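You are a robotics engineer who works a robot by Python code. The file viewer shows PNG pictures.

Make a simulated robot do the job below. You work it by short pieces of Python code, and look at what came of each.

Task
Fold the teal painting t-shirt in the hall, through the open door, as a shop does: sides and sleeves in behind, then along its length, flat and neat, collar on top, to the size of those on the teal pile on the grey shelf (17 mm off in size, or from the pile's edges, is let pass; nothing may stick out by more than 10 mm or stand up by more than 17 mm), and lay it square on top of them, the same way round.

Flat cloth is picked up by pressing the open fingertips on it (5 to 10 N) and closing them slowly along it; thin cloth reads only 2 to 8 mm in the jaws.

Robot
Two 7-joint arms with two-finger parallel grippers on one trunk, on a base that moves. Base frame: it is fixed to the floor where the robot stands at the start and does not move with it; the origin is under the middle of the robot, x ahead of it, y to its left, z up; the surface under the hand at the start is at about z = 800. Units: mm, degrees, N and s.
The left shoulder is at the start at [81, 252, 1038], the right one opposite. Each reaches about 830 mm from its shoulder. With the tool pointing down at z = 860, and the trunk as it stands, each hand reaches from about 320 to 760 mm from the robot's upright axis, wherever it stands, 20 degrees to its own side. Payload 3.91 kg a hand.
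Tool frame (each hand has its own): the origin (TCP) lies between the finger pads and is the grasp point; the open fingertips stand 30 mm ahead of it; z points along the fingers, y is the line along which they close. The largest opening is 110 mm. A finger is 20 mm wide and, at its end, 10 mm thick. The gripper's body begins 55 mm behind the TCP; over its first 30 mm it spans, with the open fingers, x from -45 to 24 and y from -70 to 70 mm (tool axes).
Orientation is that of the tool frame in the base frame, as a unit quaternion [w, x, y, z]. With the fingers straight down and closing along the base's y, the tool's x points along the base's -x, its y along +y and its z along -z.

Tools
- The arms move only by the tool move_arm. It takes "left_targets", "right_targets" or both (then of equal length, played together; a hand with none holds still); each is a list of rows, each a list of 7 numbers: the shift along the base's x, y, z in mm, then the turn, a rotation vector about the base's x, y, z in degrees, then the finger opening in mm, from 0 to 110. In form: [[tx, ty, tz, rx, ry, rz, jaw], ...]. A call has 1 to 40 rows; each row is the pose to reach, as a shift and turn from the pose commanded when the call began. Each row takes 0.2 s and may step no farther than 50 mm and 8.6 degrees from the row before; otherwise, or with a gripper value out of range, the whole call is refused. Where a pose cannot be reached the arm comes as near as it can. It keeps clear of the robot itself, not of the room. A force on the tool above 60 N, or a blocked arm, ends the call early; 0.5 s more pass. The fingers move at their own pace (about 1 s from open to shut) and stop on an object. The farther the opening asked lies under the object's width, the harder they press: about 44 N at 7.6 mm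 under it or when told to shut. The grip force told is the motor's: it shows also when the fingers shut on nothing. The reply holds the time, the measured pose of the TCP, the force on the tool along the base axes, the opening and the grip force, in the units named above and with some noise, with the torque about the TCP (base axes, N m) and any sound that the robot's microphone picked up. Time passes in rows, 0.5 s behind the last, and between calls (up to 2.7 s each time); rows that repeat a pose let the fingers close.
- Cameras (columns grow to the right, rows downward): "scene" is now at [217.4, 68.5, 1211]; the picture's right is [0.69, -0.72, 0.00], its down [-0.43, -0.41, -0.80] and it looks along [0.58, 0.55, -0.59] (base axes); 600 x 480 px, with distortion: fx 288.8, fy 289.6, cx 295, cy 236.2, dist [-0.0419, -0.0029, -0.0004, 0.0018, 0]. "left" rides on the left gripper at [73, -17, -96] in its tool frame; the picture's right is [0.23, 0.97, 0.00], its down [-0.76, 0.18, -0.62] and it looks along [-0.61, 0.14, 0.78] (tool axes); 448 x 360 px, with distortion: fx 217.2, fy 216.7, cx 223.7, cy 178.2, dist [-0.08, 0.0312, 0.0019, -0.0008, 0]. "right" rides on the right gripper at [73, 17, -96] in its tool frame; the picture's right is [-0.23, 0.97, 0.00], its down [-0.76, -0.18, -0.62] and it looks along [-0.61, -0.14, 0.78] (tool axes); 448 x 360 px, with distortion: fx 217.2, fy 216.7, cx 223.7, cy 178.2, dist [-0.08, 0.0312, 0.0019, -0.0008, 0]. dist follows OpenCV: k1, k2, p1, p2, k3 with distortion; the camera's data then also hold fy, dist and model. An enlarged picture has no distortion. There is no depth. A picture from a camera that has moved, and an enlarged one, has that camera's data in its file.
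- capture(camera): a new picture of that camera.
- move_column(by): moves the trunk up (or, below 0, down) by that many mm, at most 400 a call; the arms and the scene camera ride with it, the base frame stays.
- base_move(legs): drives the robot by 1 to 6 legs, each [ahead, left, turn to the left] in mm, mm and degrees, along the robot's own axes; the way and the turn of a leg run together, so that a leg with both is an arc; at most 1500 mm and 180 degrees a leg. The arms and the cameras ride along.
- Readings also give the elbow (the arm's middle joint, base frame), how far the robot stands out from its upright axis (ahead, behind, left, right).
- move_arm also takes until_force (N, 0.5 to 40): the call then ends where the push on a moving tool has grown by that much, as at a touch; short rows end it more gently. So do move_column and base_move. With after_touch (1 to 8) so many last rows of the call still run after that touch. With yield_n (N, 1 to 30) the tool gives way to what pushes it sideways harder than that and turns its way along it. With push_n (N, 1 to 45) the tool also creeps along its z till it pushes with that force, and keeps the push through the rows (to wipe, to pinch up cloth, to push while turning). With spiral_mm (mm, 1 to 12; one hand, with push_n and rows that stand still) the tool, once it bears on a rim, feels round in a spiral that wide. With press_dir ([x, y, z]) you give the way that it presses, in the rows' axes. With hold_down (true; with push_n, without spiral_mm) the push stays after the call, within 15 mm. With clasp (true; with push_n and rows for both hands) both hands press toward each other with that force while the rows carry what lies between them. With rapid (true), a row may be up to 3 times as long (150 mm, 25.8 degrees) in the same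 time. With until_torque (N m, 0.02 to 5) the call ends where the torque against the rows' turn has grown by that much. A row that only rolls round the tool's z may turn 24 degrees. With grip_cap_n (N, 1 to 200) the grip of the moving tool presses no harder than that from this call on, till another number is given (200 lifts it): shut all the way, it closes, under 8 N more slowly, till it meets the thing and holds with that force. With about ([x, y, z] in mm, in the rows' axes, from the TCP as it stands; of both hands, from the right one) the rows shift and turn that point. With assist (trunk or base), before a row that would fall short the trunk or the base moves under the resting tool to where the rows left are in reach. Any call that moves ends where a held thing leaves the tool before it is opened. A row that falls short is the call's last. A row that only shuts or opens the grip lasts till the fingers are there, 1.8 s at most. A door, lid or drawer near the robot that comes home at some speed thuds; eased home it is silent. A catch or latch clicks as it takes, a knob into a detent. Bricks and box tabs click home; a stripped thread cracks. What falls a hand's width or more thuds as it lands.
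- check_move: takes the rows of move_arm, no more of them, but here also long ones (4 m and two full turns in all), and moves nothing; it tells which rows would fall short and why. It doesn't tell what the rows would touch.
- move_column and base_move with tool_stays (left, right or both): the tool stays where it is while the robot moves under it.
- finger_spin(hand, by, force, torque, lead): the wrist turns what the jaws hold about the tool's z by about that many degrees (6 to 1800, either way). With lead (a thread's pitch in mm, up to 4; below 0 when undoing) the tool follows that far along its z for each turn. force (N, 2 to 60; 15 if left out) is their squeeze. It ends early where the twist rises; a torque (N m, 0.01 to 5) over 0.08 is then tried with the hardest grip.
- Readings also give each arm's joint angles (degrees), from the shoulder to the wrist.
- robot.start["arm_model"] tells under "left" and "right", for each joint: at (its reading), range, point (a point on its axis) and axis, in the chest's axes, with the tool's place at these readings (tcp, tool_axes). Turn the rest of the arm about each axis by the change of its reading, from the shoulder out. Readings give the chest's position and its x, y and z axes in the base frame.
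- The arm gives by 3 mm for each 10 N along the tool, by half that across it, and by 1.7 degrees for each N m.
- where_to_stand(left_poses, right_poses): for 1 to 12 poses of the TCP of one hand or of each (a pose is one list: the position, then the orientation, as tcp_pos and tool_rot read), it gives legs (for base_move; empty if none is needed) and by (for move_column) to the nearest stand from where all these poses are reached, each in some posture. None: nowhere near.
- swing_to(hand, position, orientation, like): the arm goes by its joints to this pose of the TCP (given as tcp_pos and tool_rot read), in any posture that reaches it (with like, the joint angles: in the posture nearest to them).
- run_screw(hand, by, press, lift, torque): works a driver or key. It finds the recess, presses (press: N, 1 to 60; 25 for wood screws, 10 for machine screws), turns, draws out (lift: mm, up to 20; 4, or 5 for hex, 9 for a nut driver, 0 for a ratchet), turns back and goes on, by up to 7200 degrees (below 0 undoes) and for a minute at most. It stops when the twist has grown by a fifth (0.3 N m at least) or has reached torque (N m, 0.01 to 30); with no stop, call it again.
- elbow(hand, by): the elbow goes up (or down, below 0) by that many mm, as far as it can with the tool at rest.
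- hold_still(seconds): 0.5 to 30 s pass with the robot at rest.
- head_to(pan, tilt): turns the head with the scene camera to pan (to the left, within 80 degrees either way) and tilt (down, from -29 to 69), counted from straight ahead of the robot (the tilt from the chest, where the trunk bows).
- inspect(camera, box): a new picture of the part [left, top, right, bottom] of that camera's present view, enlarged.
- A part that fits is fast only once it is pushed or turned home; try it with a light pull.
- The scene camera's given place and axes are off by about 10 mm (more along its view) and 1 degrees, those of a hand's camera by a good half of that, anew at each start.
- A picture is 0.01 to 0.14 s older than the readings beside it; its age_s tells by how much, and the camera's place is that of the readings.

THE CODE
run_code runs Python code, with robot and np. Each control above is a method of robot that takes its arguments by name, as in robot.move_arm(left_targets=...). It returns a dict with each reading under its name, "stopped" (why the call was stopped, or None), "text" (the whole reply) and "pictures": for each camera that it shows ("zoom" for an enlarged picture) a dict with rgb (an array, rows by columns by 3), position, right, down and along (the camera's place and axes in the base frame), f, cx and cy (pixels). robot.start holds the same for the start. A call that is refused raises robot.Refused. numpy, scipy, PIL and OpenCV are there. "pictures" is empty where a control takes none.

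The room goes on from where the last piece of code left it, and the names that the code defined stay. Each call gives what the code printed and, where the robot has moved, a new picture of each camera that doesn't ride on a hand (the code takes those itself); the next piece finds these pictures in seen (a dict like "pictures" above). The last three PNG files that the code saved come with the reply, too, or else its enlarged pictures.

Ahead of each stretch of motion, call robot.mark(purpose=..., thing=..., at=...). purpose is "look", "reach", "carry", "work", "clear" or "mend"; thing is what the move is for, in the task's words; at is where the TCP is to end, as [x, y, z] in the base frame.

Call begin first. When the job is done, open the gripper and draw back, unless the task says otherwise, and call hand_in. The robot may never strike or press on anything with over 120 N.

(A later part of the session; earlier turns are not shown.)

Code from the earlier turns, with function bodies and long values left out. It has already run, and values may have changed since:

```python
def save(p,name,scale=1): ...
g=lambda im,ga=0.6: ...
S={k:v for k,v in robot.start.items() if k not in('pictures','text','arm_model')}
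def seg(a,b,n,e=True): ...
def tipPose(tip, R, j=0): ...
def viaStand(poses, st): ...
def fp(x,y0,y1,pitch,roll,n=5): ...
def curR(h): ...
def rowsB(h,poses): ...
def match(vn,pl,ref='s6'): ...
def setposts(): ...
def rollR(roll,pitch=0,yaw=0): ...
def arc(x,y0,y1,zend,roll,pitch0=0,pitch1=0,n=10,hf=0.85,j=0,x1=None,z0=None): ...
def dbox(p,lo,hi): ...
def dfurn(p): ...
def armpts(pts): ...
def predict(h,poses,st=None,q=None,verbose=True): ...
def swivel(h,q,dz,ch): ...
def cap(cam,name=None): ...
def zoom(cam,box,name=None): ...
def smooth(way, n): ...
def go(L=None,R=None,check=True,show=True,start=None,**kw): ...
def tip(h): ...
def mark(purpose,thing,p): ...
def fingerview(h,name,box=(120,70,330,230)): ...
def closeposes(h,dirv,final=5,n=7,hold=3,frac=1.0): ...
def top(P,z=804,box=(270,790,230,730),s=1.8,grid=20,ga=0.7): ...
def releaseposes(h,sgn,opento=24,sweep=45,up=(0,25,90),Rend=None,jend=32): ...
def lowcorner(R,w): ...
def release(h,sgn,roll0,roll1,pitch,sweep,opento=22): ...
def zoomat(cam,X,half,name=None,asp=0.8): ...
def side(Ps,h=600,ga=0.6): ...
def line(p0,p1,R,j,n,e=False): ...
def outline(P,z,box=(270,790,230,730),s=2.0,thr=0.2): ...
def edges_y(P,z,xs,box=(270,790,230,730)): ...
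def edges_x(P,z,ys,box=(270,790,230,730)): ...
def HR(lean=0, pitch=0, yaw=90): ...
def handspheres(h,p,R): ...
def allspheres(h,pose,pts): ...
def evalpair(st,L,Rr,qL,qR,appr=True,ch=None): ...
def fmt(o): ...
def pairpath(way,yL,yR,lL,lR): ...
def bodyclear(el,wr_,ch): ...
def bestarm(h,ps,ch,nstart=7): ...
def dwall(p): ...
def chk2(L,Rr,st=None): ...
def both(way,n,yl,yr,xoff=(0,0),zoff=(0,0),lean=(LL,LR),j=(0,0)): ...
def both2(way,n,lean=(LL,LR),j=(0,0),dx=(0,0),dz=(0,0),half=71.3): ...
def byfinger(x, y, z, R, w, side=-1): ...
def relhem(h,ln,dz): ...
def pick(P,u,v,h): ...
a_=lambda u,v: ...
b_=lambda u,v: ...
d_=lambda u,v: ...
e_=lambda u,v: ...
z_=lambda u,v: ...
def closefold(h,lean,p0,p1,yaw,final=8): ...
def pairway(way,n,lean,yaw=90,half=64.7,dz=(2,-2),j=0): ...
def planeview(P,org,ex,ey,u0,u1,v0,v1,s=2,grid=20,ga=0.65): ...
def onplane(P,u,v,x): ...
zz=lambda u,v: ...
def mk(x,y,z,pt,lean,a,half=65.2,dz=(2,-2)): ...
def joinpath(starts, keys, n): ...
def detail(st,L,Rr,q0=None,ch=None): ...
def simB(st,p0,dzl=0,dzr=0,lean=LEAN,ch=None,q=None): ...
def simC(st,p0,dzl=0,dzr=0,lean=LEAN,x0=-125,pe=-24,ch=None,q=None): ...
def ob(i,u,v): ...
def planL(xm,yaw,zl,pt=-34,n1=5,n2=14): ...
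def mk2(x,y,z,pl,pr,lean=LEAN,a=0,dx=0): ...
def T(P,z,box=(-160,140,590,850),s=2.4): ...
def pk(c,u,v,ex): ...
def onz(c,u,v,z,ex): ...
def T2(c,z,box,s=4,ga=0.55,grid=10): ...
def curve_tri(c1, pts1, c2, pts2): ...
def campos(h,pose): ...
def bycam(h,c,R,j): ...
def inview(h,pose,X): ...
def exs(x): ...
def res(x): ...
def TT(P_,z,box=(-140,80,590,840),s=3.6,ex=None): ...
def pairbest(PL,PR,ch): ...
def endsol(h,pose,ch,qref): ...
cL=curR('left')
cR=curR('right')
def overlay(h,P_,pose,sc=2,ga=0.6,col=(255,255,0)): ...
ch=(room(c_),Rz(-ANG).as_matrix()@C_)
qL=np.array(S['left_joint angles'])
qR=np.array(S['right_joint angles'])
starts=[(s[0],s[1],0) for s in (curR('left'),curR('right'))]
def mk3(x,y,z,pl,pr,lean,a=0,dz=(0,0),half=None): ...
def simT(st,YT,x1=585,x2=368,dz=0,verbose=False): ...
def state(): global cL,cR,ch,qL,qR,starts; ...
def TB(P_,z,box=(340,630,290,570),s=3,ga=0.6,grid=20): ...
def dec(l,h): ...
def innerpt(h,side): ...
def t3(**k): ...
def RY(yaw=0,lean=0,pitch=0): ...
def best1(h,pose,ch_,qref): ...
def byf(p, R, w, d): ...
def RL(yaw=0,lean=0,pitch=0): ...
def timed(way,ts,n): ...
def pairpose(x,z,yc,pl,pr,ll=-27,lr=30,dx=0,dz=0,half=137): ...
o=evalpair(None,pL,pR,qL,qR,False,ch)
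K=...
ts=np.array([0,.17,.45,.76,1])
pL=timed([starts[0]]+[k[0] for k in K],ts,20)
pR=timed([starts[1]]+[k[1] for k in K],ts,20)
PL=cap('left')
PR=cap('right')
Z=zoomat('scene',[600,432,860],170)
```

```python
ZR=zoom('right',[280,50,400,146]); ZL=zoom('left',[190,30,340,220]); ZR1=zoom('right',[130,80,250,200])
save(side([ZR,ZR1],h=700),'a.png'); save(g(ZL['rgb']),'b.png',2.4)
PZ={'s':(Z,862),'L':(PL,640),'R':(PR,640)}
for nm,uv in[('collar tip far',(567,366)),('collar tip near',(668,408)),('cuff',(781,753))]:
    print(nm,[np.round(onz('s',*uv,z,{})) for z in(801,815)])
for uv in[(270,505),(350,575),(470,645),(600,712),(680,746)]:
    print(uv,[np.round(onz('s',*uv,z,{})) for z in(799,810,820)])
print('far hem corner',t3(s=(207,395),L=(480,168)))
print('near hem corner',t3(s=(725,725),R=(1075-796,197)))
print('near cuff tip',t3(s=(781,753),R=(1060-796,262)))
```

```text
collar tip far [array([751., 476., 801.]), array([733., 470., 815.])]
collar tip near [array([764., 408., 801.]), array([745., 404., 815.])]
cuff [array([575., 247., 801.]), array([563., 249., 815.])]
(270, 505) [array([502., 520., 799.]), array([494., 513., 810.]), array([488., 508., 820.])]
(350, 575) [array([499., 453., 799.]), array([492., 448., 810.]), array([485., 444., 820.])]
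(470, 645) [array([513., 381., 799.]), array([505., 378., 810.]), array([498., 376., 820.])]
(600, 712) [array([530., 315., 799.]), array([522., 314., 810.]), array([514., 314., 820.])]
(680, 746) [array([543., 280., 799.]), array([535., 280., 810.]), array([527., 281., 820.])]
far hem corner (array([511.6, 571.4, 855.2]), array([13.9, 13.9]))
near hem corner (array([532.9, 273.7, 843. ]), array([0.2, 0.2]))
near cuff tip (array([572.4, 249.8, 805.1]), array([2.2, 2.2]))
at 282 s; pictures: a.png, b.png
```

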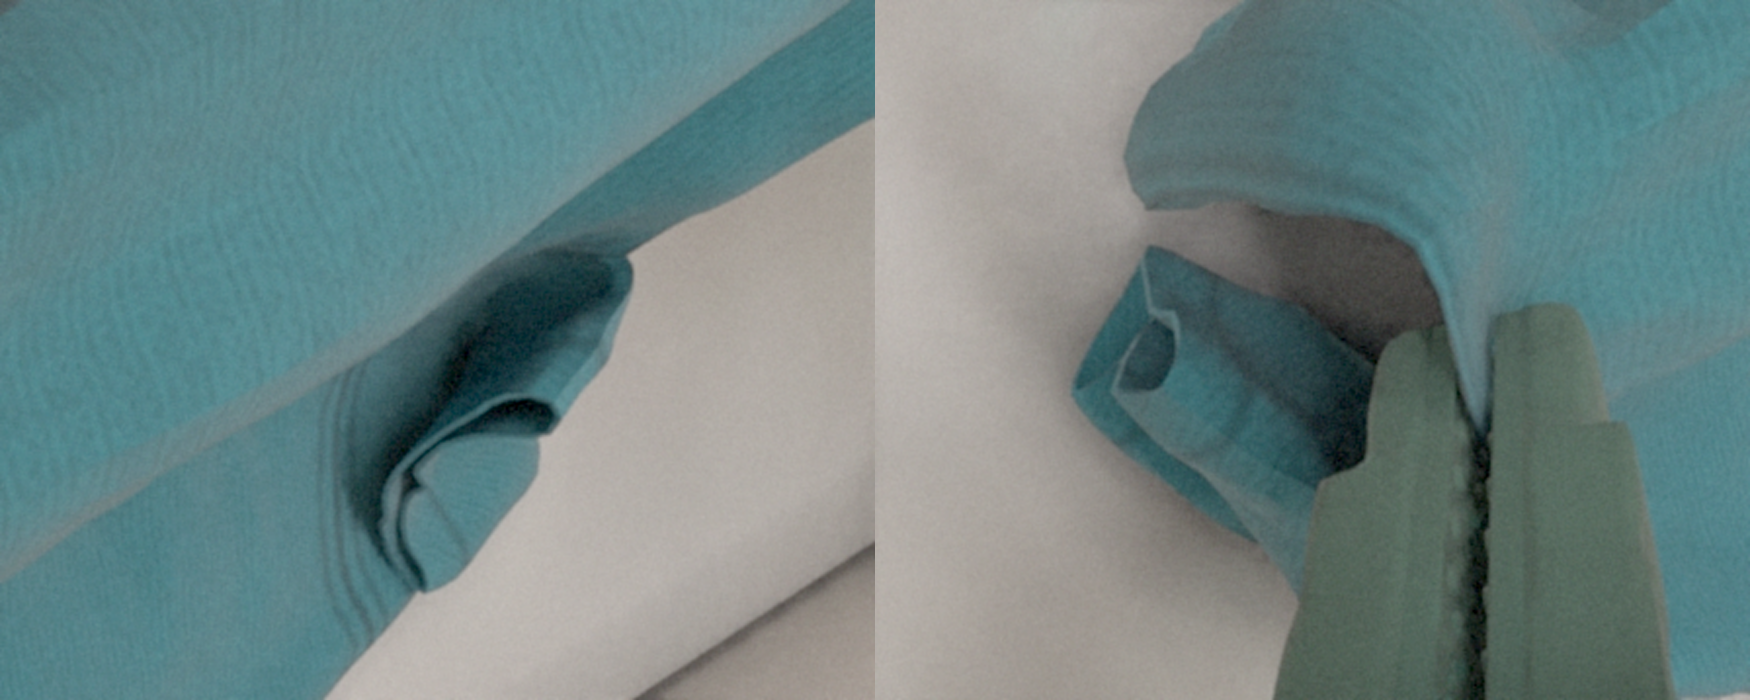

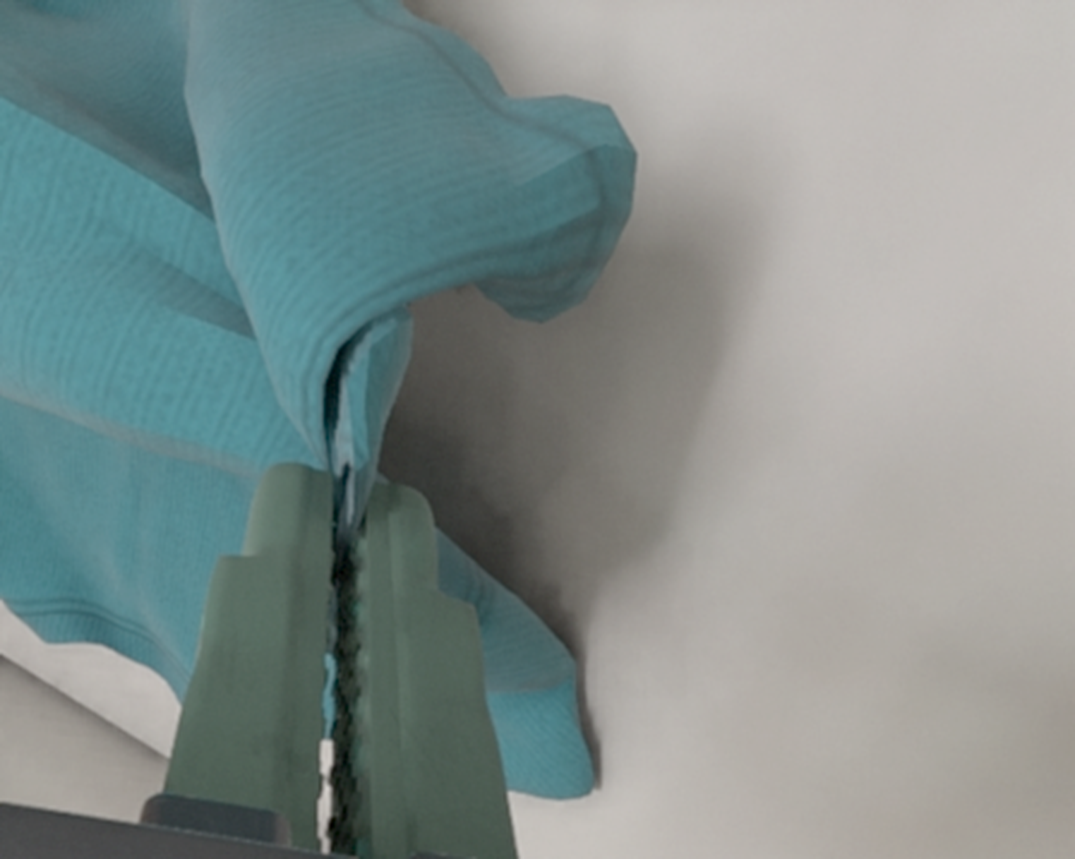

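```python
state()
K=[pairpose(560,918,427,0,-8,-29,31,14,6,138),pairpose(588,892,427,0,-6,-31,33,14,6,139),pairpose(610,858,427,0,-3,-34,36,14,5,140),pairpose(622,828,427,0,0,-36,38,14,5,141)]
ts=np.array([0,.18,.46,.76,1])
pL=timed([starts[0]]+[k[0] for k in K],ts,14); pR=timed([starts[1]]+[k[1] for k in K],ts,14)
o=evalpair(None,pL,pR,qL,qR,False,ch); print(fmt(o)); print(chk2(pL,pR))
```

```text
l err 45 jm 2 wall 72 furn 128 body 146 | r err 0 jm 34 wall 95 furn 102 body 209 | pair 251
left hand would fall short: row 6, 7, 8, 9, 10, 11, 12, 13, 14 (row 6: the arm is stretched; short by 13.0 mm and 1.0 degrees; no clear posture reaches the last pose from here; it does with the base 100.0 mm ahead and 0.0 to the left; with assist the robot looks for a place from which the rows are in reach)
at 282 s; pictures: scene
```

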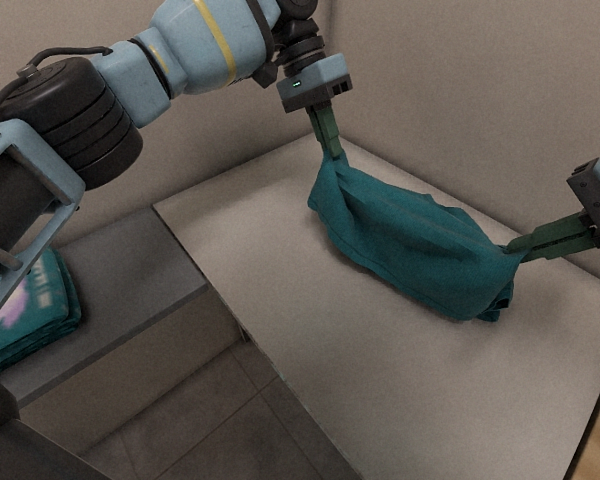

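```python
state()
K=[pairpose(560,918,427,6,-4,-28,31,14,6,138),pairpose(588,892,427,14,2,-28,33,14,6,139),pairpose(609,858,427,20,8,-29,35,14,5,140),pairpose(620,828,427,23,10,-30,36,14,5,141)]
pL=timed([starts[0]]+[k[0] for k in K],ts,14); pR=timed([starts[1]]+[k[1] for k in K],ts,14)
o=evalpair(None,pL,pR,qL,qR,False,ch); print(fmt(o))
r=go(L=pL,R=pR)
PL=cap('left'); PR=cap('right'); Z=zoomat('scene',[590,432,810],150)
save(g(Z['rgb']),'a.png',1.8); save(side([PL,PR],h=640),'b.png')
```

```text
l err 0 jm 17 wall 89 furn 111 body 188 | r err 0 jm 31 wall 125 furn 106 body 206 | pair 250
  left err 0.2 wall 89 furn 111 jm 17 q [117.  17. -78.  43. 111. -74. -15.] elbow [ 234.  626. 1002.]
  right err 0.2 wall 128 furn 106 jm 31 q [112.  55. -82. 112.  76. -55.  85.] elbow [ 547. -148.  998.]
t 284.9 stopped: None
  left [533.7, 646.8, 855.4] [0.205, -0.002, 0.948, -0.242] F [-0.4, -1.5, 0.9] w 3.5 g 18.5 elb [164.1, 646.0, 999.1] q [115.9, 16.4, -75.3, 42.8, 108.5, -75.3, -14.4]
  right [587.8, 337.2, 849.1] [0.065, -0.078, 0.945, 0.309] F [-1.3, -0.9, -0.8] w 2.8 g 18.8 elb [559.9, -84.0, 996.9] q [112.1, 54.3, -81.6, 111.7, 75.9, -55.2, 85.7]
  base [23.8, 148.4, 36.1] out [760.0, 320.0, 390.0, 580.0] chest [75.5, 187.1, 1047.6] head [20.0, 48.1]
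  >> left joints allow a turn about the tool's z of: [150.0, -190.0]
  >> right joints allow a turn about the tool's z of: [90.0, -260.0]
at 285 s; pictures: scene, a.png, b.png
```

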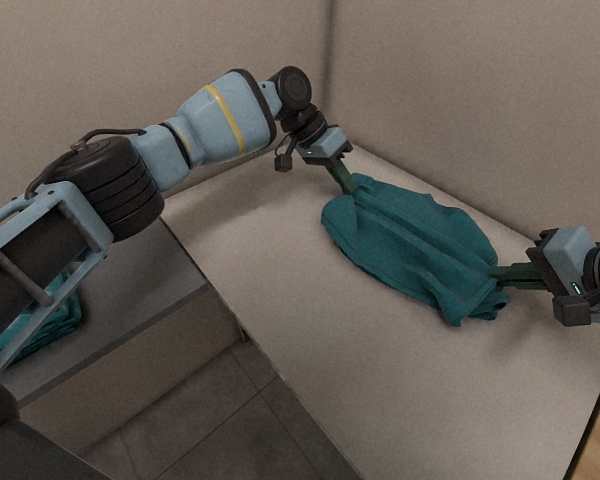

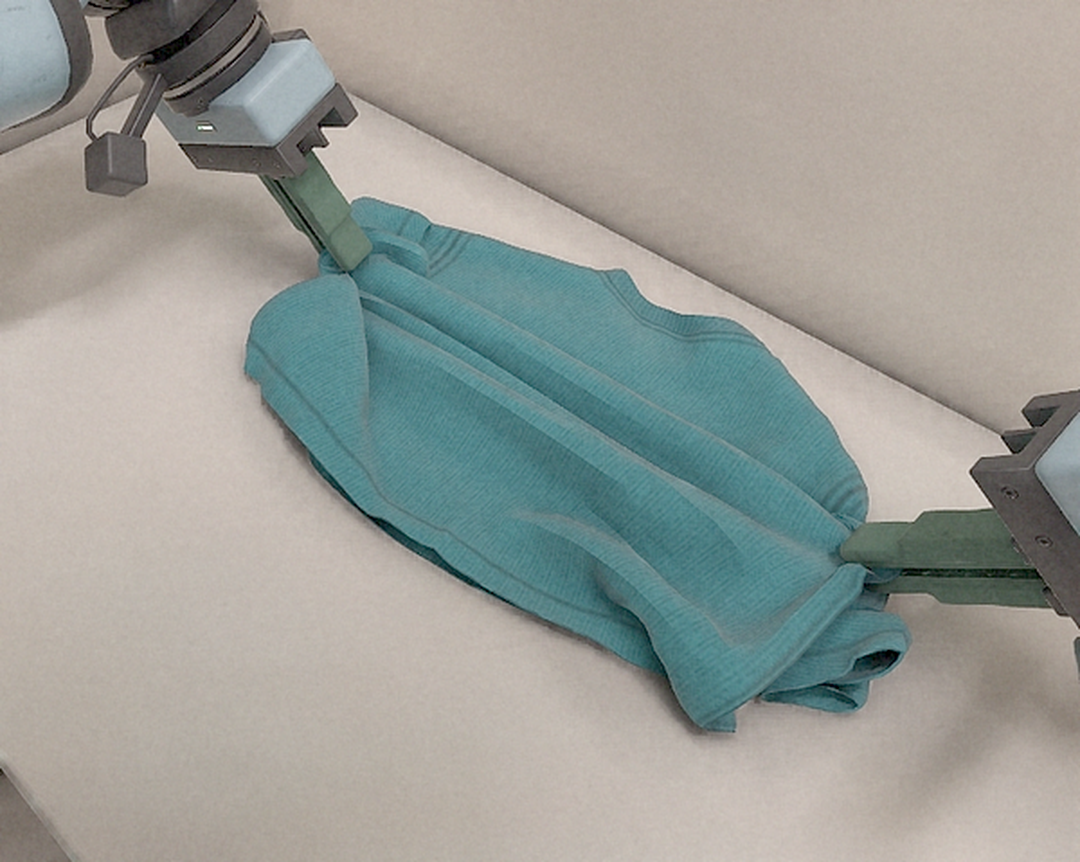

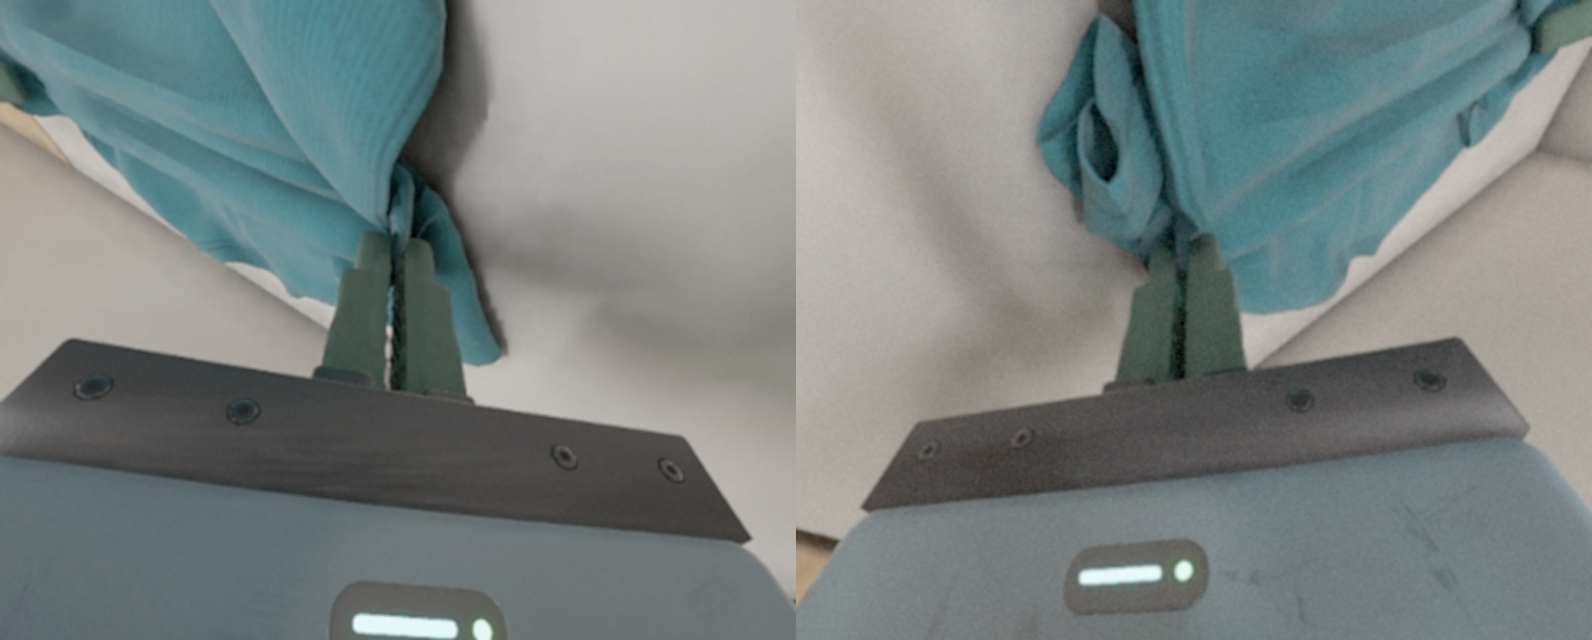

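```python
state()
tl,tr=tip('left'),tip('right'); fL=cL[1].apply([0,0,1]); fR=cR[1].apply([0,0,1])
oL=[(cL[0],cL[1],j) for j in(12,22)]; oR=[(cR[0],cR[1],j) for j in(12,22)]
wl=[oL[-1],tipPose(tl-34*fL,cL[1],28),tipPose([560,590,885],RL(0,-22,14),40),tipPose([520,583,880],RL(0,-15,6),46)]
wr=[oR[-1],tipPose(tr-36*fR+[0,0,4],cR[1],28),tipPose([572,262,882],RL(0,24,4),40),tipPose([522,268,876],RL(0,15,0),46)]
ts=np.array([0,.3,.68,1])
pL=oL+timed(wl,ts,11); pR=oR+timed(wr,ts,11)
print(fmt(evalpair(None,pL,pR,qL,qR,False,ch)))
mark('mend','hem corners of the t-shirt',pL[-1][0])
r=go(L=pL,R=pR)
PL=cap('left'); PR=cap('right'); Z=zoomat('scene',[590,432,810],150)
save(g(Z['rgb']),'a.png',1.8); save(g(PL['rgb']),'b.png',2.4); save(g(PR['rgb']),'c.png',2.4)
```

```text
l err 0 jm 26 wall 74 furn 110 body 192 | r err 0 jm 26 wall 126 furn 106 body 171 | pair 230
  left err 0.2 wall 74 furn 110 jm 26 q [126.  27. -84.  67. 103. -89.  11.] elbow [ 193.  667. 1052.]
  right err 0.2 wall 129 furn 106 jm 26 q [125.  45. -82. 118.  91. -83. 104.] elbow [ 564.  -92. 1046.]
t 289.4 stopped: None
  left [446.3, 646.3, 907.4] [0.062, -0.049, 0.989, -0.126] F [-0.2, -0.3, 0.5] w 46.5 g 0.1 elb [114.1, 685.0, 1057.1] q [127.4, 27.5, -86.4, 67.8, 104.5, -87.2, 10.3]
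  right [489.4, 316.9, 905.4] [-0.007, -0.056, 0.99, 0.13] F [-0.2, -1.3, -0.2] w 46.9 g 0.0 elb [571.1, -28.1, 1046.1] q [125.2, 44.9, -81.9, 118.4, 91.6, -82.9, 103.5]
  base [23.8, 148.3, 36.1] out [700.0, 320.0, 450.0, 530.0] chest [75.3, 187.0, 1046.8] head [20.0, 48.1]
  >> left joints allow a turn about the tool's z of: [180.0, -160.0]
  >> right joints allow a turn about the tool's z of: [70.0, -270.0]
at 289 s; pictures: scene, a.png, b.png, c.png
```

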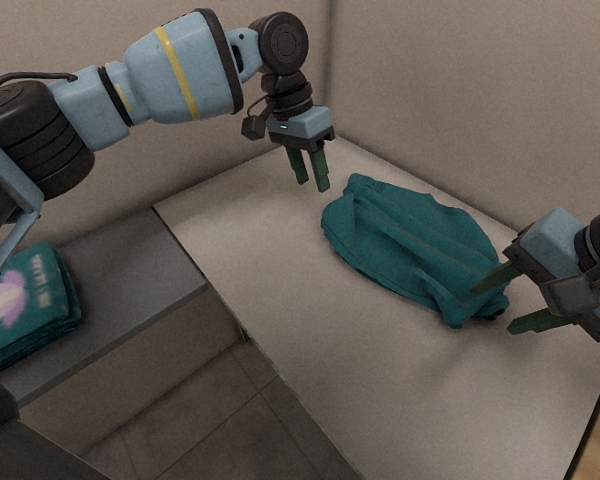

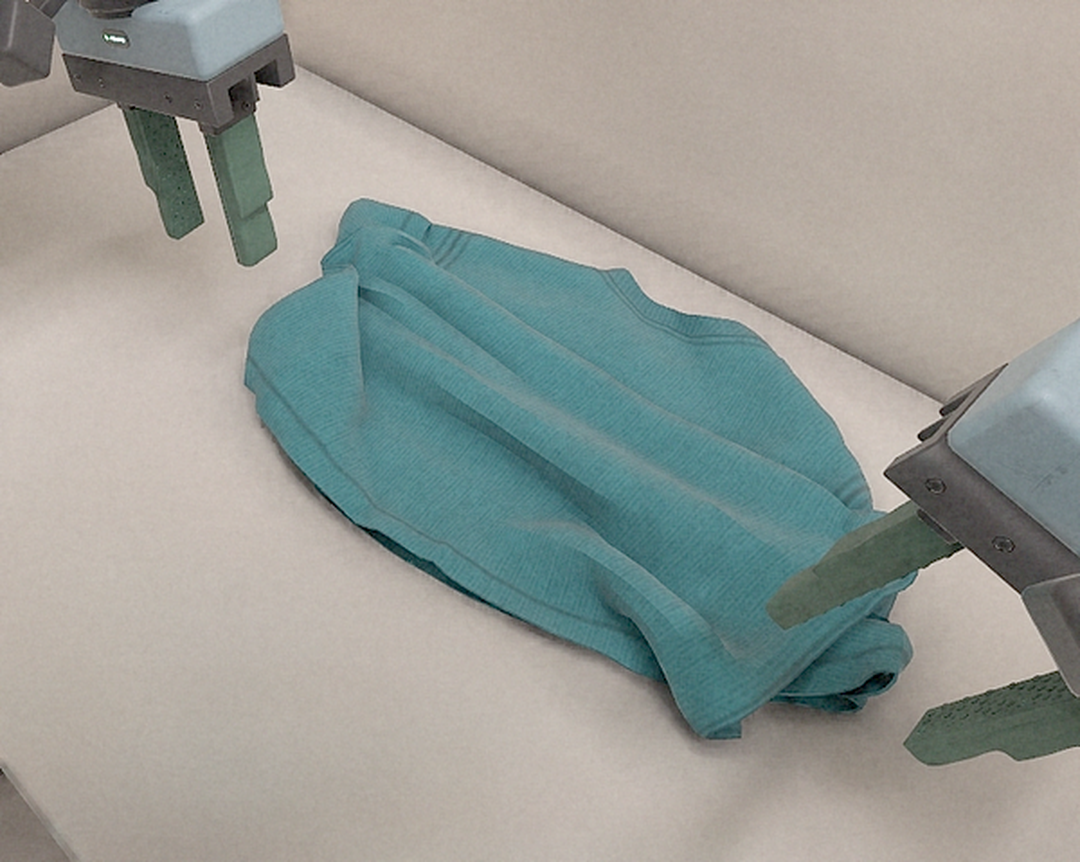

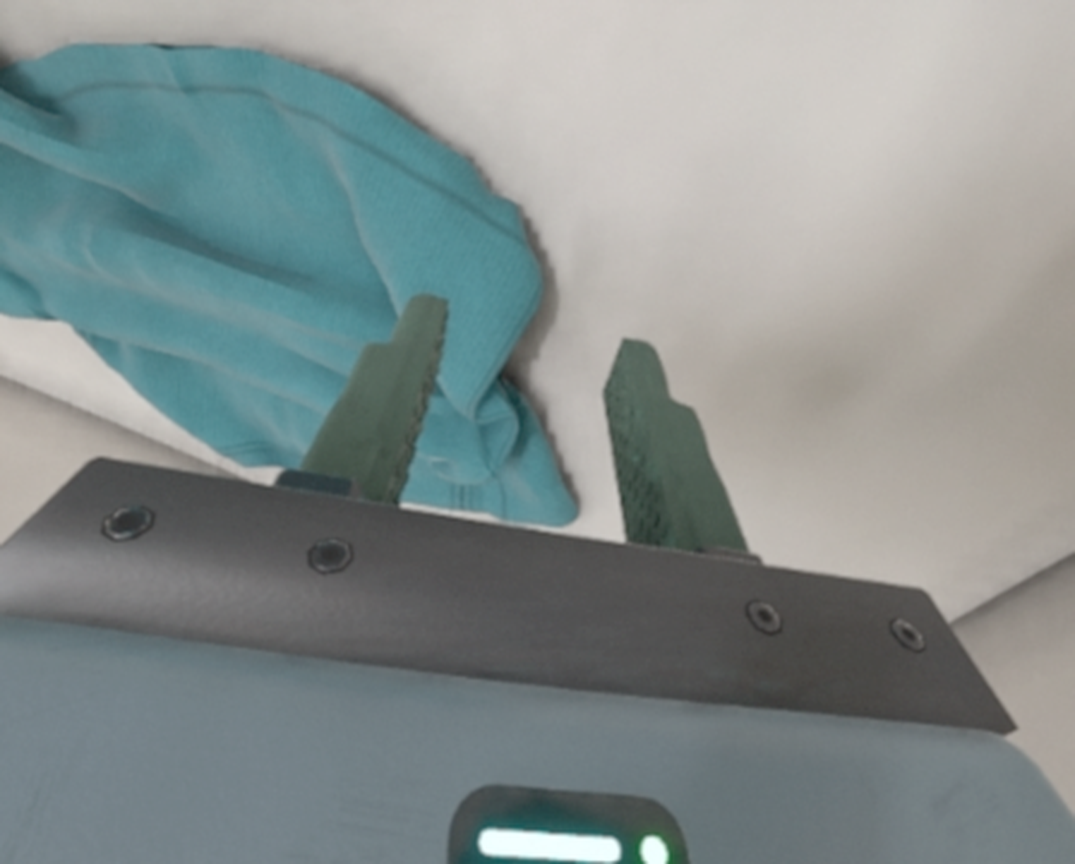

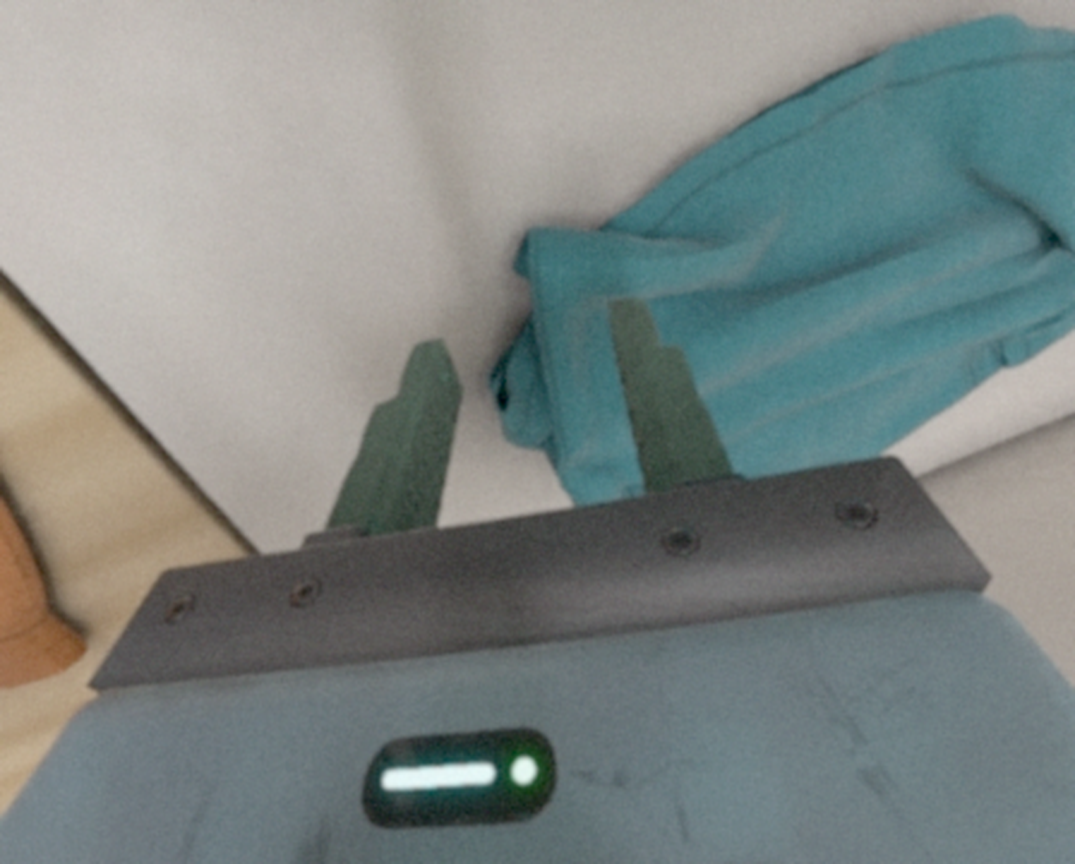

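```python
Zn=zoomat('scene',[530,290,812],52); Zf=zoomat('scene',[530,555,812],45)
ZR=zoom('right',[185,70,285,150]); ZL=zoom('left',[160,50,280,180])
save(side([Zn,ZR],h=700),'a.png'); save(side([Zf,ZL],h=700),'b.png')
```

```text
at 289 s; pictures: a.png, b.png
```

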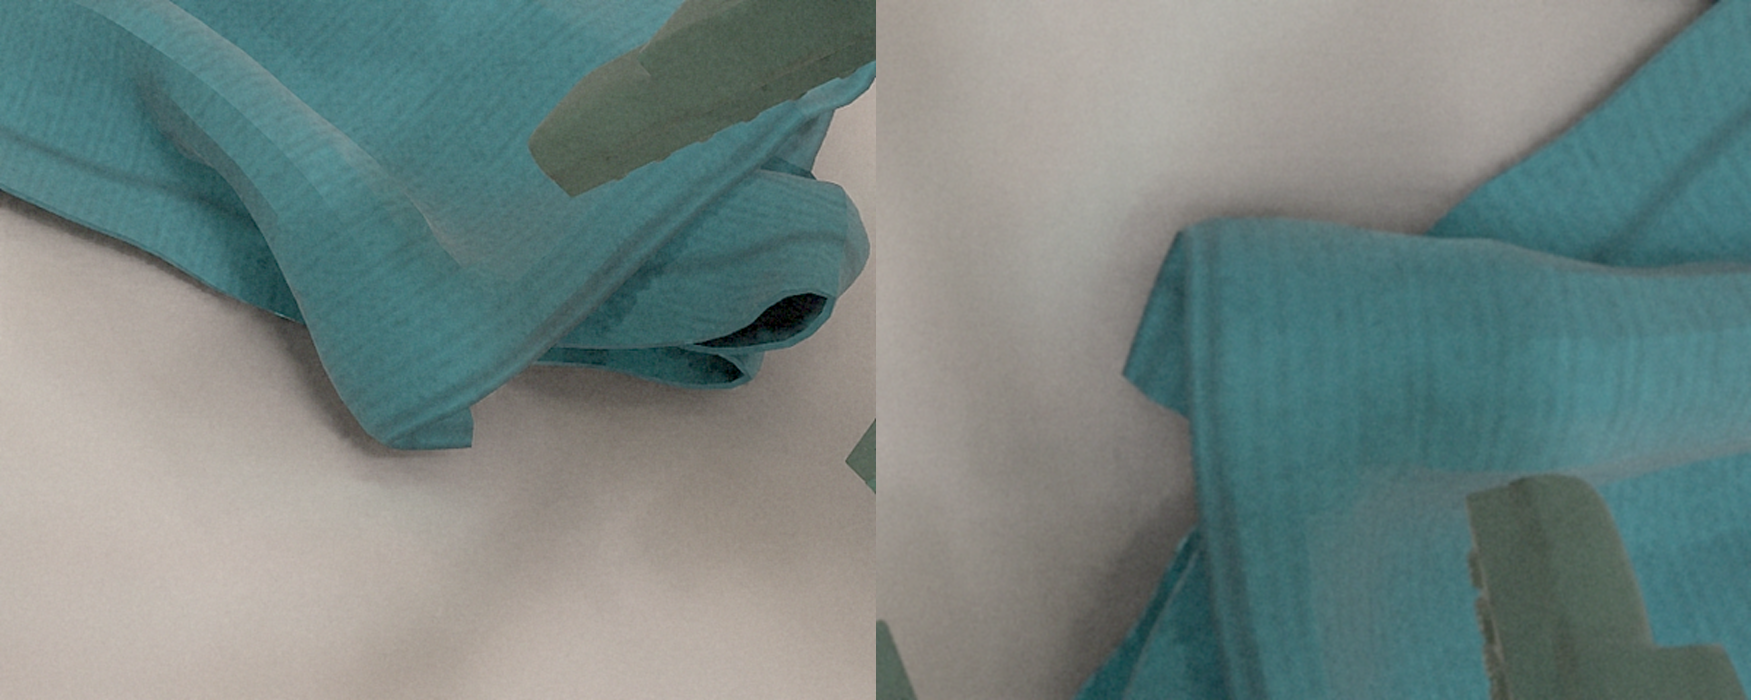

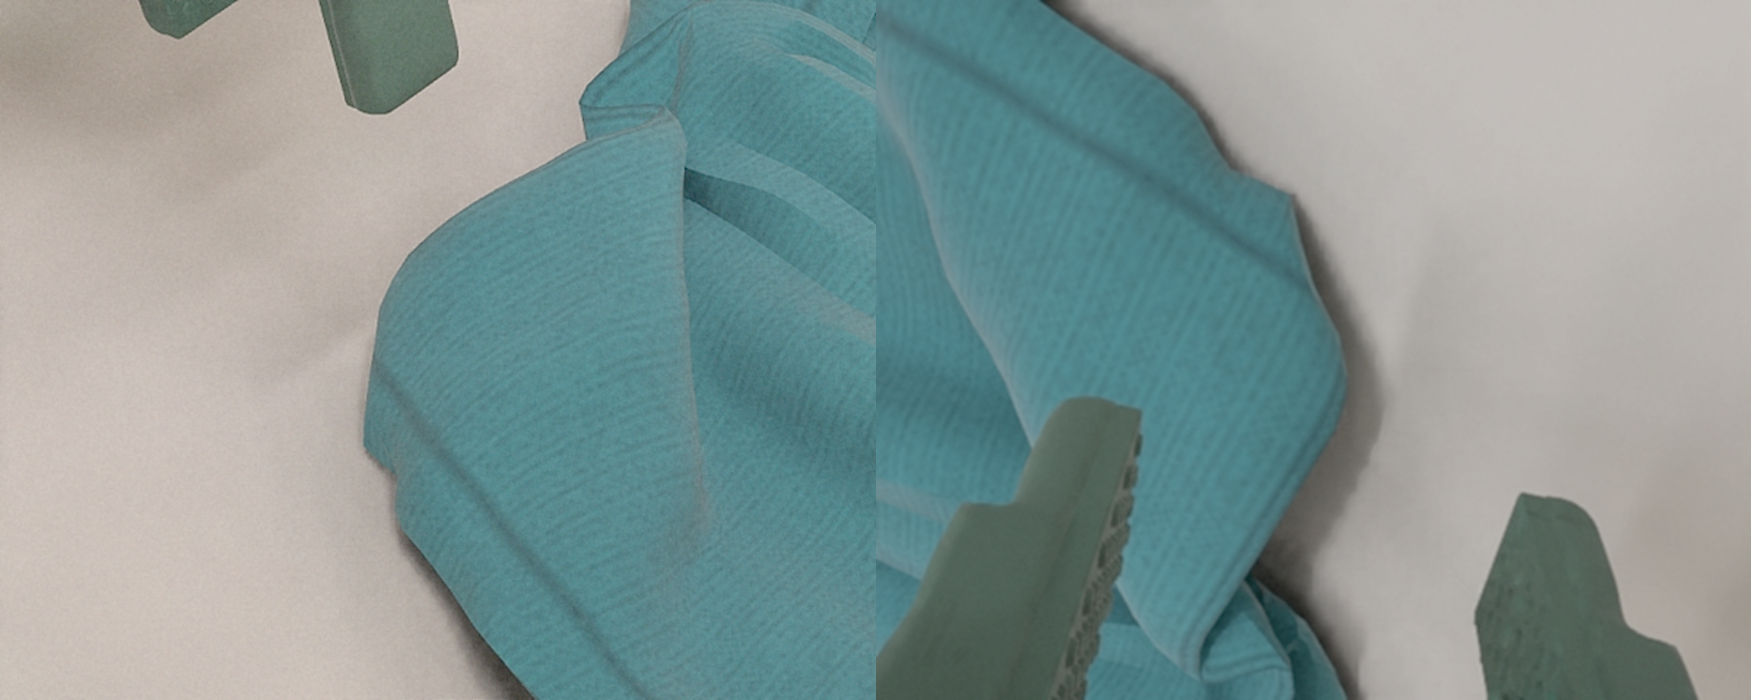

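```python
PZ={'n':(Zn,700),'r':(ZR,700),'f':(Zf,700),'l':(ZL,700)}; EX={}
o=876
print('near corner',t3(n=(471,446),r=(1123-o,373)))
print('near roll front',t3(n=(392,447),r=(1178-o,232)))
print('near seam',curve_tri('n',[(420,428),(470,405),(505,382),(545,352),(600,298),(680,232),(760,165)],'r',[(1186-o,232),(1188-o,330),(1190-o,420),(1197-o,520),(1208-o,620),(1225-o,700)]))
print('cuff low corner',t3(n=(540,360),r=(1192-o,535)))
print('far corner',t3(f=(365,452),l=(1295-o,195)))
print('far stitch',t3(f=(374,362),l=(1312-o,290)))
print('far seam',curve_tri('f',[(368,400),(378,320),(405,262),(450,218),(520,178),(590,140),(660,112)],'l',[(1295-o,195),(1300-o,240),(1312-o,290),(1340-o,335),(1347-o,380),(1335-o,435),(1290-o,520),(1245-o,590),(1205-o,650)]))
print('far hem',curve_tri('f',[(392,472),(400,525),(440,575),(480,630),(525,695)],'l',[(1295-o,195),(1225-o,168),(1195-o,112),(1165-o,82),(1110-o,50),(1045-o,0)]))
```

```text
near corner (array([524.2, 277. , 804.3]), array([0.7, 0.7]))
near roll front (array([509.1, 285.9, 810.4]), array([0.7, 0.7]))
near seam [([505.0, 284.6, 824.9], 0.5), ([504.8, 281.5, 838.2], 0.0), ([514.5, 279.8, 836.1], 0.0), ([527.5, 278.1, 832.5], 0.0), ([550.2, 276.6, 825.4], 0.0), ([536.7, 273.6, 862.4], 5.6), ([512.1, 270.7, 906.7], 12.7)]
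cuff low corner (array([540.5, 278. , 815.1]), array([1.1, 1.1]))
far corner (array([511.6, 554. , 799.1]), array([1.2, 1.2]))
far stitch (array([521.6, 563. , 810.8]), array([1.3, 1.3]))
far seam [([513.5, 557.5, 808.7], 0.1), ([526.0, 568.3, 814.5], 0.1), ([538.1, 573.6, 818.9], 0.1), ([548.7, 572.8, 824.7], 0.3), ([564.0, 569.0, 829.0], 0.1), ([578.4, 564.5, 833.8], 0.1), ([592.7, 560.3, 834.3], 3.0)]
far hem [([502.3, 539.3, 810.8], 0.0), ([497.9, 531.0, 806.7], 2.0), ([503.3, 525.3, 793.0], 0.4), ([513.1, 522.1, 772.1], 0.0), ([523.2, 516.5, 749.0], 0.0)]
at 289 s; pictures: none, as the robot has not moved
```

```python
state()
RG=RL(-3,25,0); fG=RG.apply([0,0,1]); TG=np.array([519.5,290,816.5])
preR=tipPose(TG-36*fG,RG,38); tgR=tipPose(TG,RG,38)
RLf=RL(28,0,0); dout=np.array([-np.sin(np.radians(28)),np.cos(np.radians(28)),0]); INL=np.array([534.,551.,0])
preL=byf(INL+[0,0,838],RLf,44,-dout)
pL=seg(cL,preL,6); pR=seg(cR,preR,6)
print(fmt(evalpair(None,pL,pR,qL,qR,False,ch)))
r=go(L=pL,R=pR)
PL=cap('left'); PR=cap('right')
save(overlay('left',PL,byf(INL+[0,0,806],RLf,44,-dout),sc=2.4),'a.png'); save(overlay('right',PR,tgR,sc=2.4),'b.png')
```

```text
l err 0 jm 27 wall 91 furn 143 body 196 | r err 0 jm 20 wall 151 furn 133 body 159 | pair 198
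  left err 0.0 wall 91 furn 143 jm 27 q [129.  20. -96.  68.  96. -88.  46.] elbow [ 223.  639. 1064.]
  right err 0.2 wall 151 furn 133 jm 20 q [119.  50. -82. 124.  83. -71. 108.] elbow [ 557. -122. 1020.]
t 291.1 stopped: None
  left [455.7, 626.3, 868.4] [-0.001, -0.295, 0.955, 0.0] F [0.0, -0.2, 0.4] w 43.4 g 0.2 elb [149.1, 660.1, 1060.0] q [128.5, 20.1, -94.1, 68.3, 95.1, -89.4, 46.1]
  right [485.2, 320.4, 876.1] [-0.009, -0.029, 0.976, 0.217] F [-0.4, -1.7, -0.7] w 37.8 g 0.0 elb [566.7, -57.9, 1018.0] q [118.6, 50.1, -81.5, 124.1, 82.7, -71.4, 107.3]
  base [23.8, 148.4, 36.1] out [690.0, 320.0, 410.0, 560.0] chest [75.3, 187.2, 1046.8] head [20.0, 48.1]
  >> left joints allow a turn about the tool's z of: [210.0, -120.0]
  >> right joints allow a turn about the tool's z of: [60.0, -280.0]
at 291 s; pictures: scene, a.png, b.png
```

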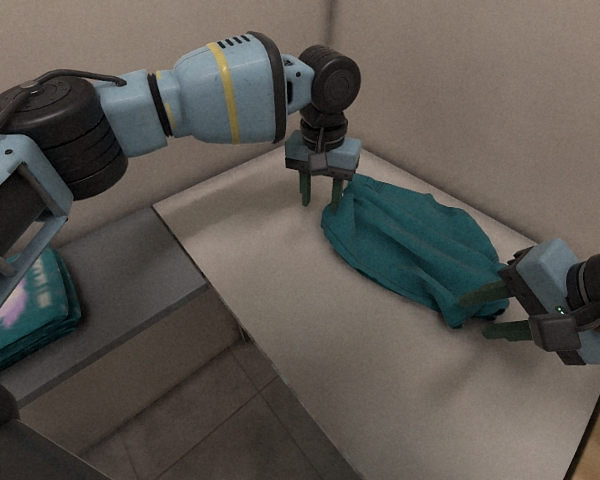

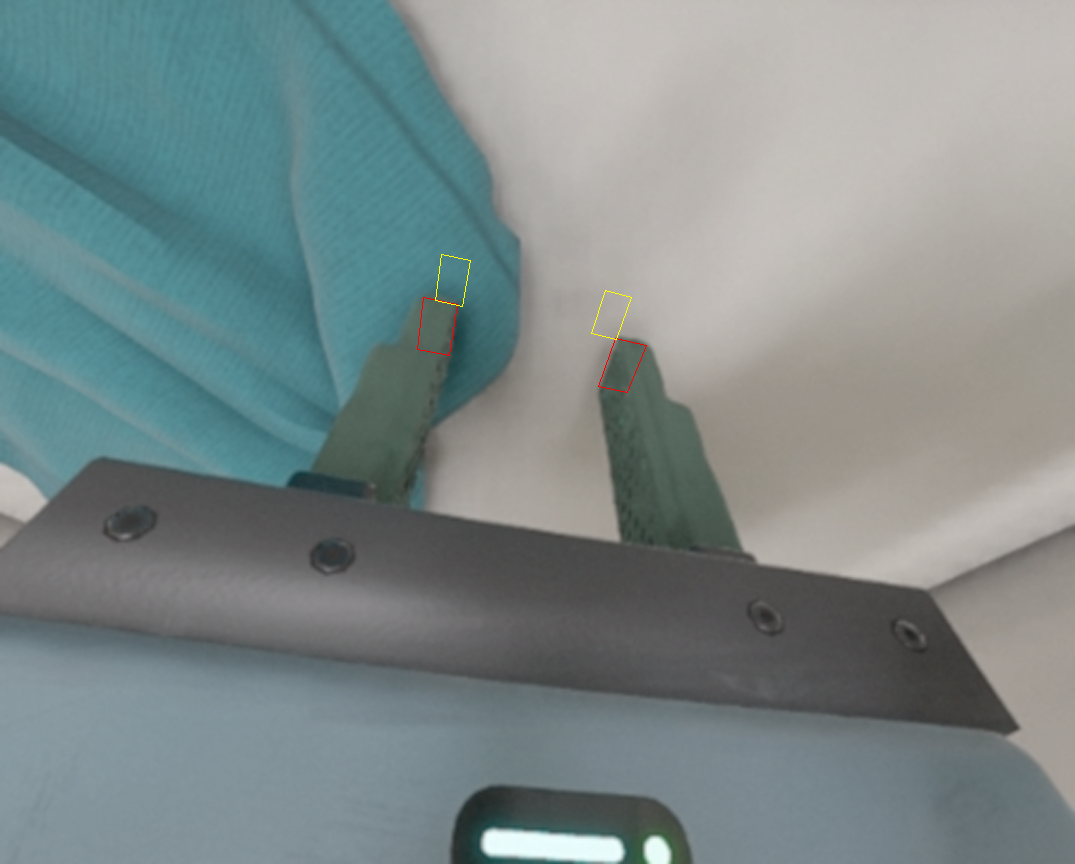

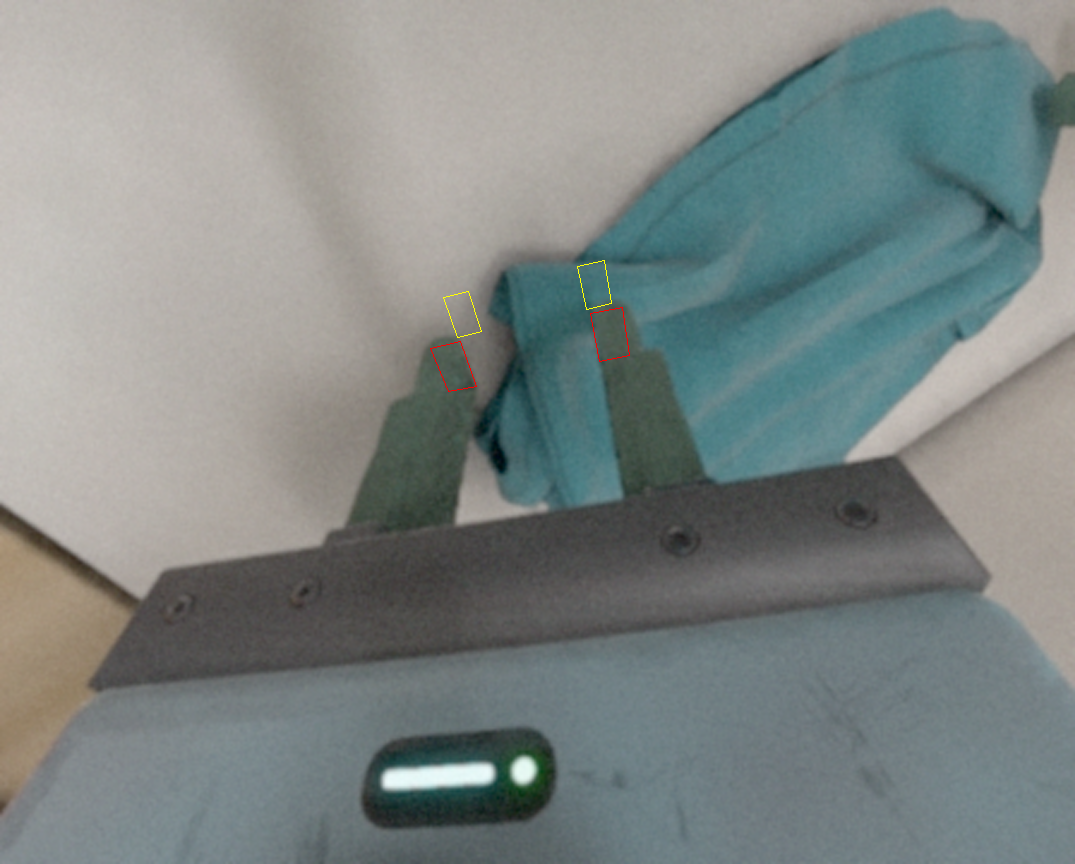

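```python
def touch_close(h,pt,R,w,din,z0,zlo=796,fpush=6,n=6,show=True):
    # descend onto the table, then shut with the inner finger at rest
    key='L' if h=='left' else 'R'
    rows=[byf([pt[0],pt[1],z],R,w,din) for z in np.linspace(z0,zlo,6)[1:]]
    r=go(**{key:rows},check=False,show=False,until_force=5)
    p,Rc,wc=curR(h); ax=Rc.apply([0,1,0]); ax=ax*np.sign(np.dot(ax[:2],din[:2])); ip=tip(h)+ax*wc/2
    print(h,'touch',r['stopped'],np.round(ip,1),S[h+'_wrist_force'])
    rows=[]
    for j in list(np.linspace(w,0,n+1)[1:])+[0]:
        ps=byf(ip,R,max(j,5),din); rows.append((ps[0],ps[1],j))
    r=go(**{key:rows},check=False,show=show,push_n=fpush)
    return r
state()
pR=seg((cR[0],cR[1],38),tgR,4)+[(tgR[0],tgR[1],j) for j in(28,18,8,0,0)]
lo=byf(INL+[0,0,814],RLf,44,-dout); pL=seg((cL[0],cL[1],44),lo,4)+[lo]*5
r=go(L=pL,R=pR)
r=touch_close('left',INL,RLf,44,-dout,814)
PL=cap('left'); PR=cap('right'); save(side([PL,PR],h=640),'b.png')
```

```text
left err 0.0 wall 117 furn 147 jm 26 q [126.  20. -95.  69.  94. -87.  47.] elbow [ 223.  640. 1048.]
  right err 0.2 wall 155 furn 116 jm 20 q [116.  48. -84. 122.  78. -69. 108.] elbow [ 559. -108. 1003.]
t 294.9 stopped: None
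  left [455.7, 625.9, 843.8] [-0.001, -0.298, 0.954, -0.001] F [-0.1, -0.2, 0.3] w 43.4 g 0.1 elb [150.0, 661.0, 1050.1] q [127.0, 20.1, -96.0, 68.5, 94.8, -86.5, 46.6]
  right [483.6, 333.8, 844.1] [-0.004, -0.031, 0.975, 0.218] F [-0.6, -1.5, -0.5] w 2.1 g 17.3 elb [567.8, -45.1, 1007.1] q [116.5, 47.7, -85.1, 122.6, 77.5, -68.3, 108.5]
  base [23.8, 148.4, 36.1] out [690.0, 320.0, 410.0, 540.0] chest [75.3, 187.2, 1046.6] head [20.0, 48.1]
  >> left joints allow a turn about the tool's z of: [210.0, -120.0]
  >> right joints allow a turn about the tool's z of: [60.0, -280.0]
left touch stopped in row 5 (left hand): the force on the tool changed by as much as was asked; the commanded pose now lies on the row's line, as far along as the tool got [534.1 550.4 807.6] [-0.1, 0.1, 2.1]
t 298.4 stopped: None
  left [467.5, 609.3, 837.9] [0.001, -0.296, 0.955, 0.003] F [0.0, -0.6, 4.6] w 3.1 g 18.5 elb [162.1, 650.0, 1044.9] q [126.0, 17.3, -95.5, 67.0, 93.5, -86.5, 47.9]
  right [483.4, 333.6, 844.2] [-0.004, -0.031, 0.975, 0.218] F [-0.6, -1.5, -0.4] w 2.1 g 17.6 elb [567.8, -45.0, 1007.0] q [116.5, 47.7, -85.1, 122.6, 77.5, -68.3, 108.5]
  base [23.8, 148.3, 36.1] out [680.0, 320.0, 400.0, 540.0] chest [75.0, 187.0, 1046.6] head [20.0, 48.1]
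  >> left joints allow a turn about the tool's z of: [220.0, -120.0]
at 299 s; pictures: scene, b.png
```

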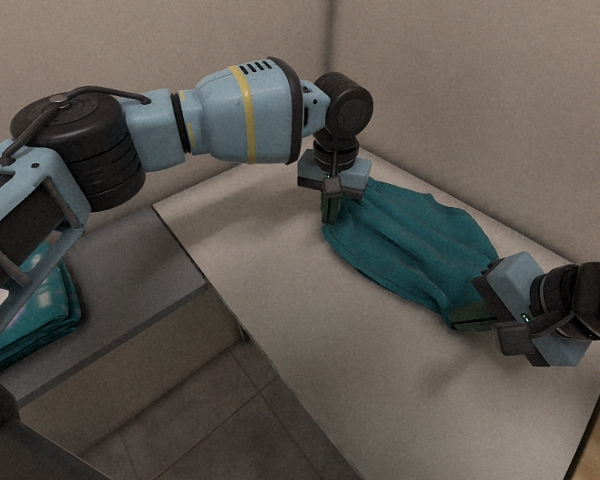

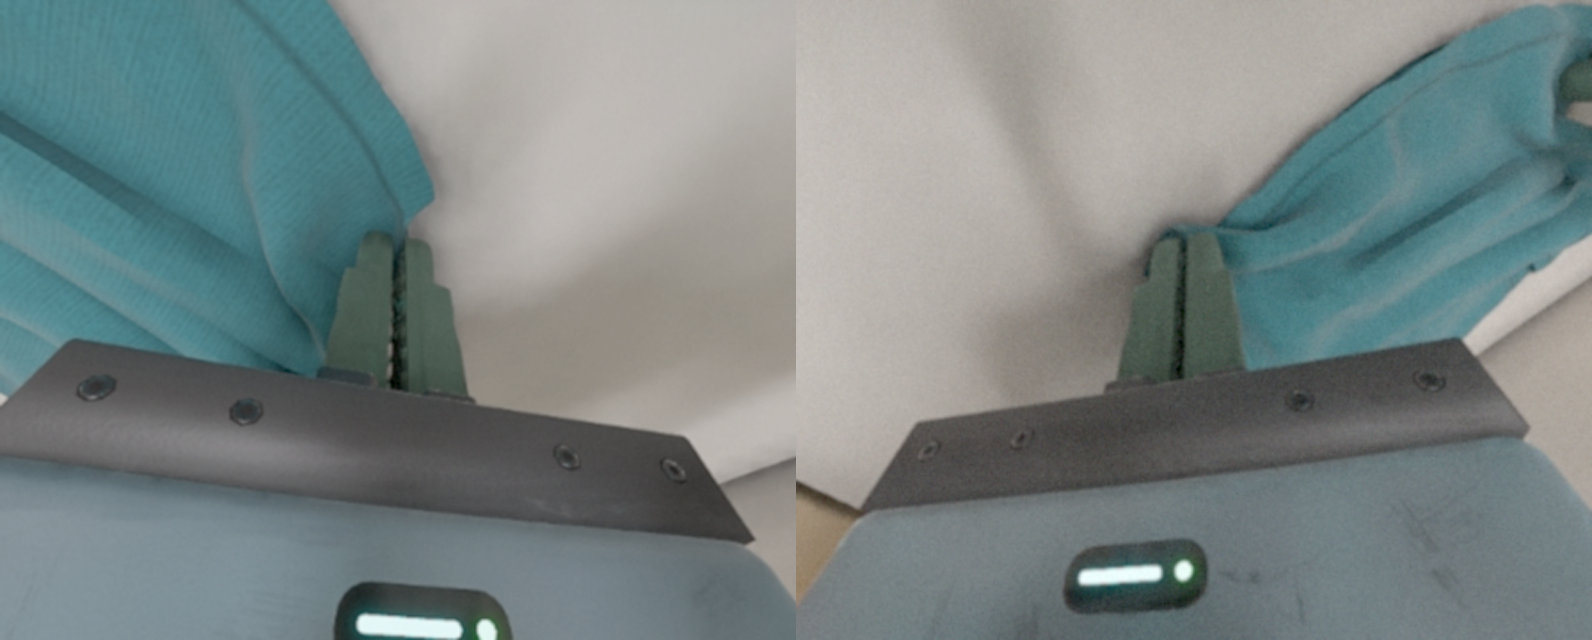

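```python
PZ={'s':(Z,862)}
for nm,uv in[('collar tip far',(622,269)),('collar tip near',(735,320)),('neck mid',(668,306)),('arm far',(462,233)),('arm near',(866,483))]:
    print(nm,[np.round(onz('s',*uv,z,{})) for z in(801,808)])
ZR=zoom('right',[170,90,270,170]); ZL=zoom('left',[175,90,275,170]); save(side([ZL,ZR],h=640),'a.png')
save(TB(Z,803,box=(470,790,220,640),s=2.2),'b.png')
```

```text
collar tip far [array([753., 476., 801.]), array([743., 473., 808.])]
collar tip near [array([762., 408., 801.]), array([752., 406., 808.])]
neck mid [array([743., 439., 801.]), array([734., 437., 808.])]
arm far [array([707., 562., 801.]), array([699., 557., 808.])]
arm near [array([698., 304., 801.]), array([690., 304., 808.])]
at 299 s; pictures: a.png, b.png
```

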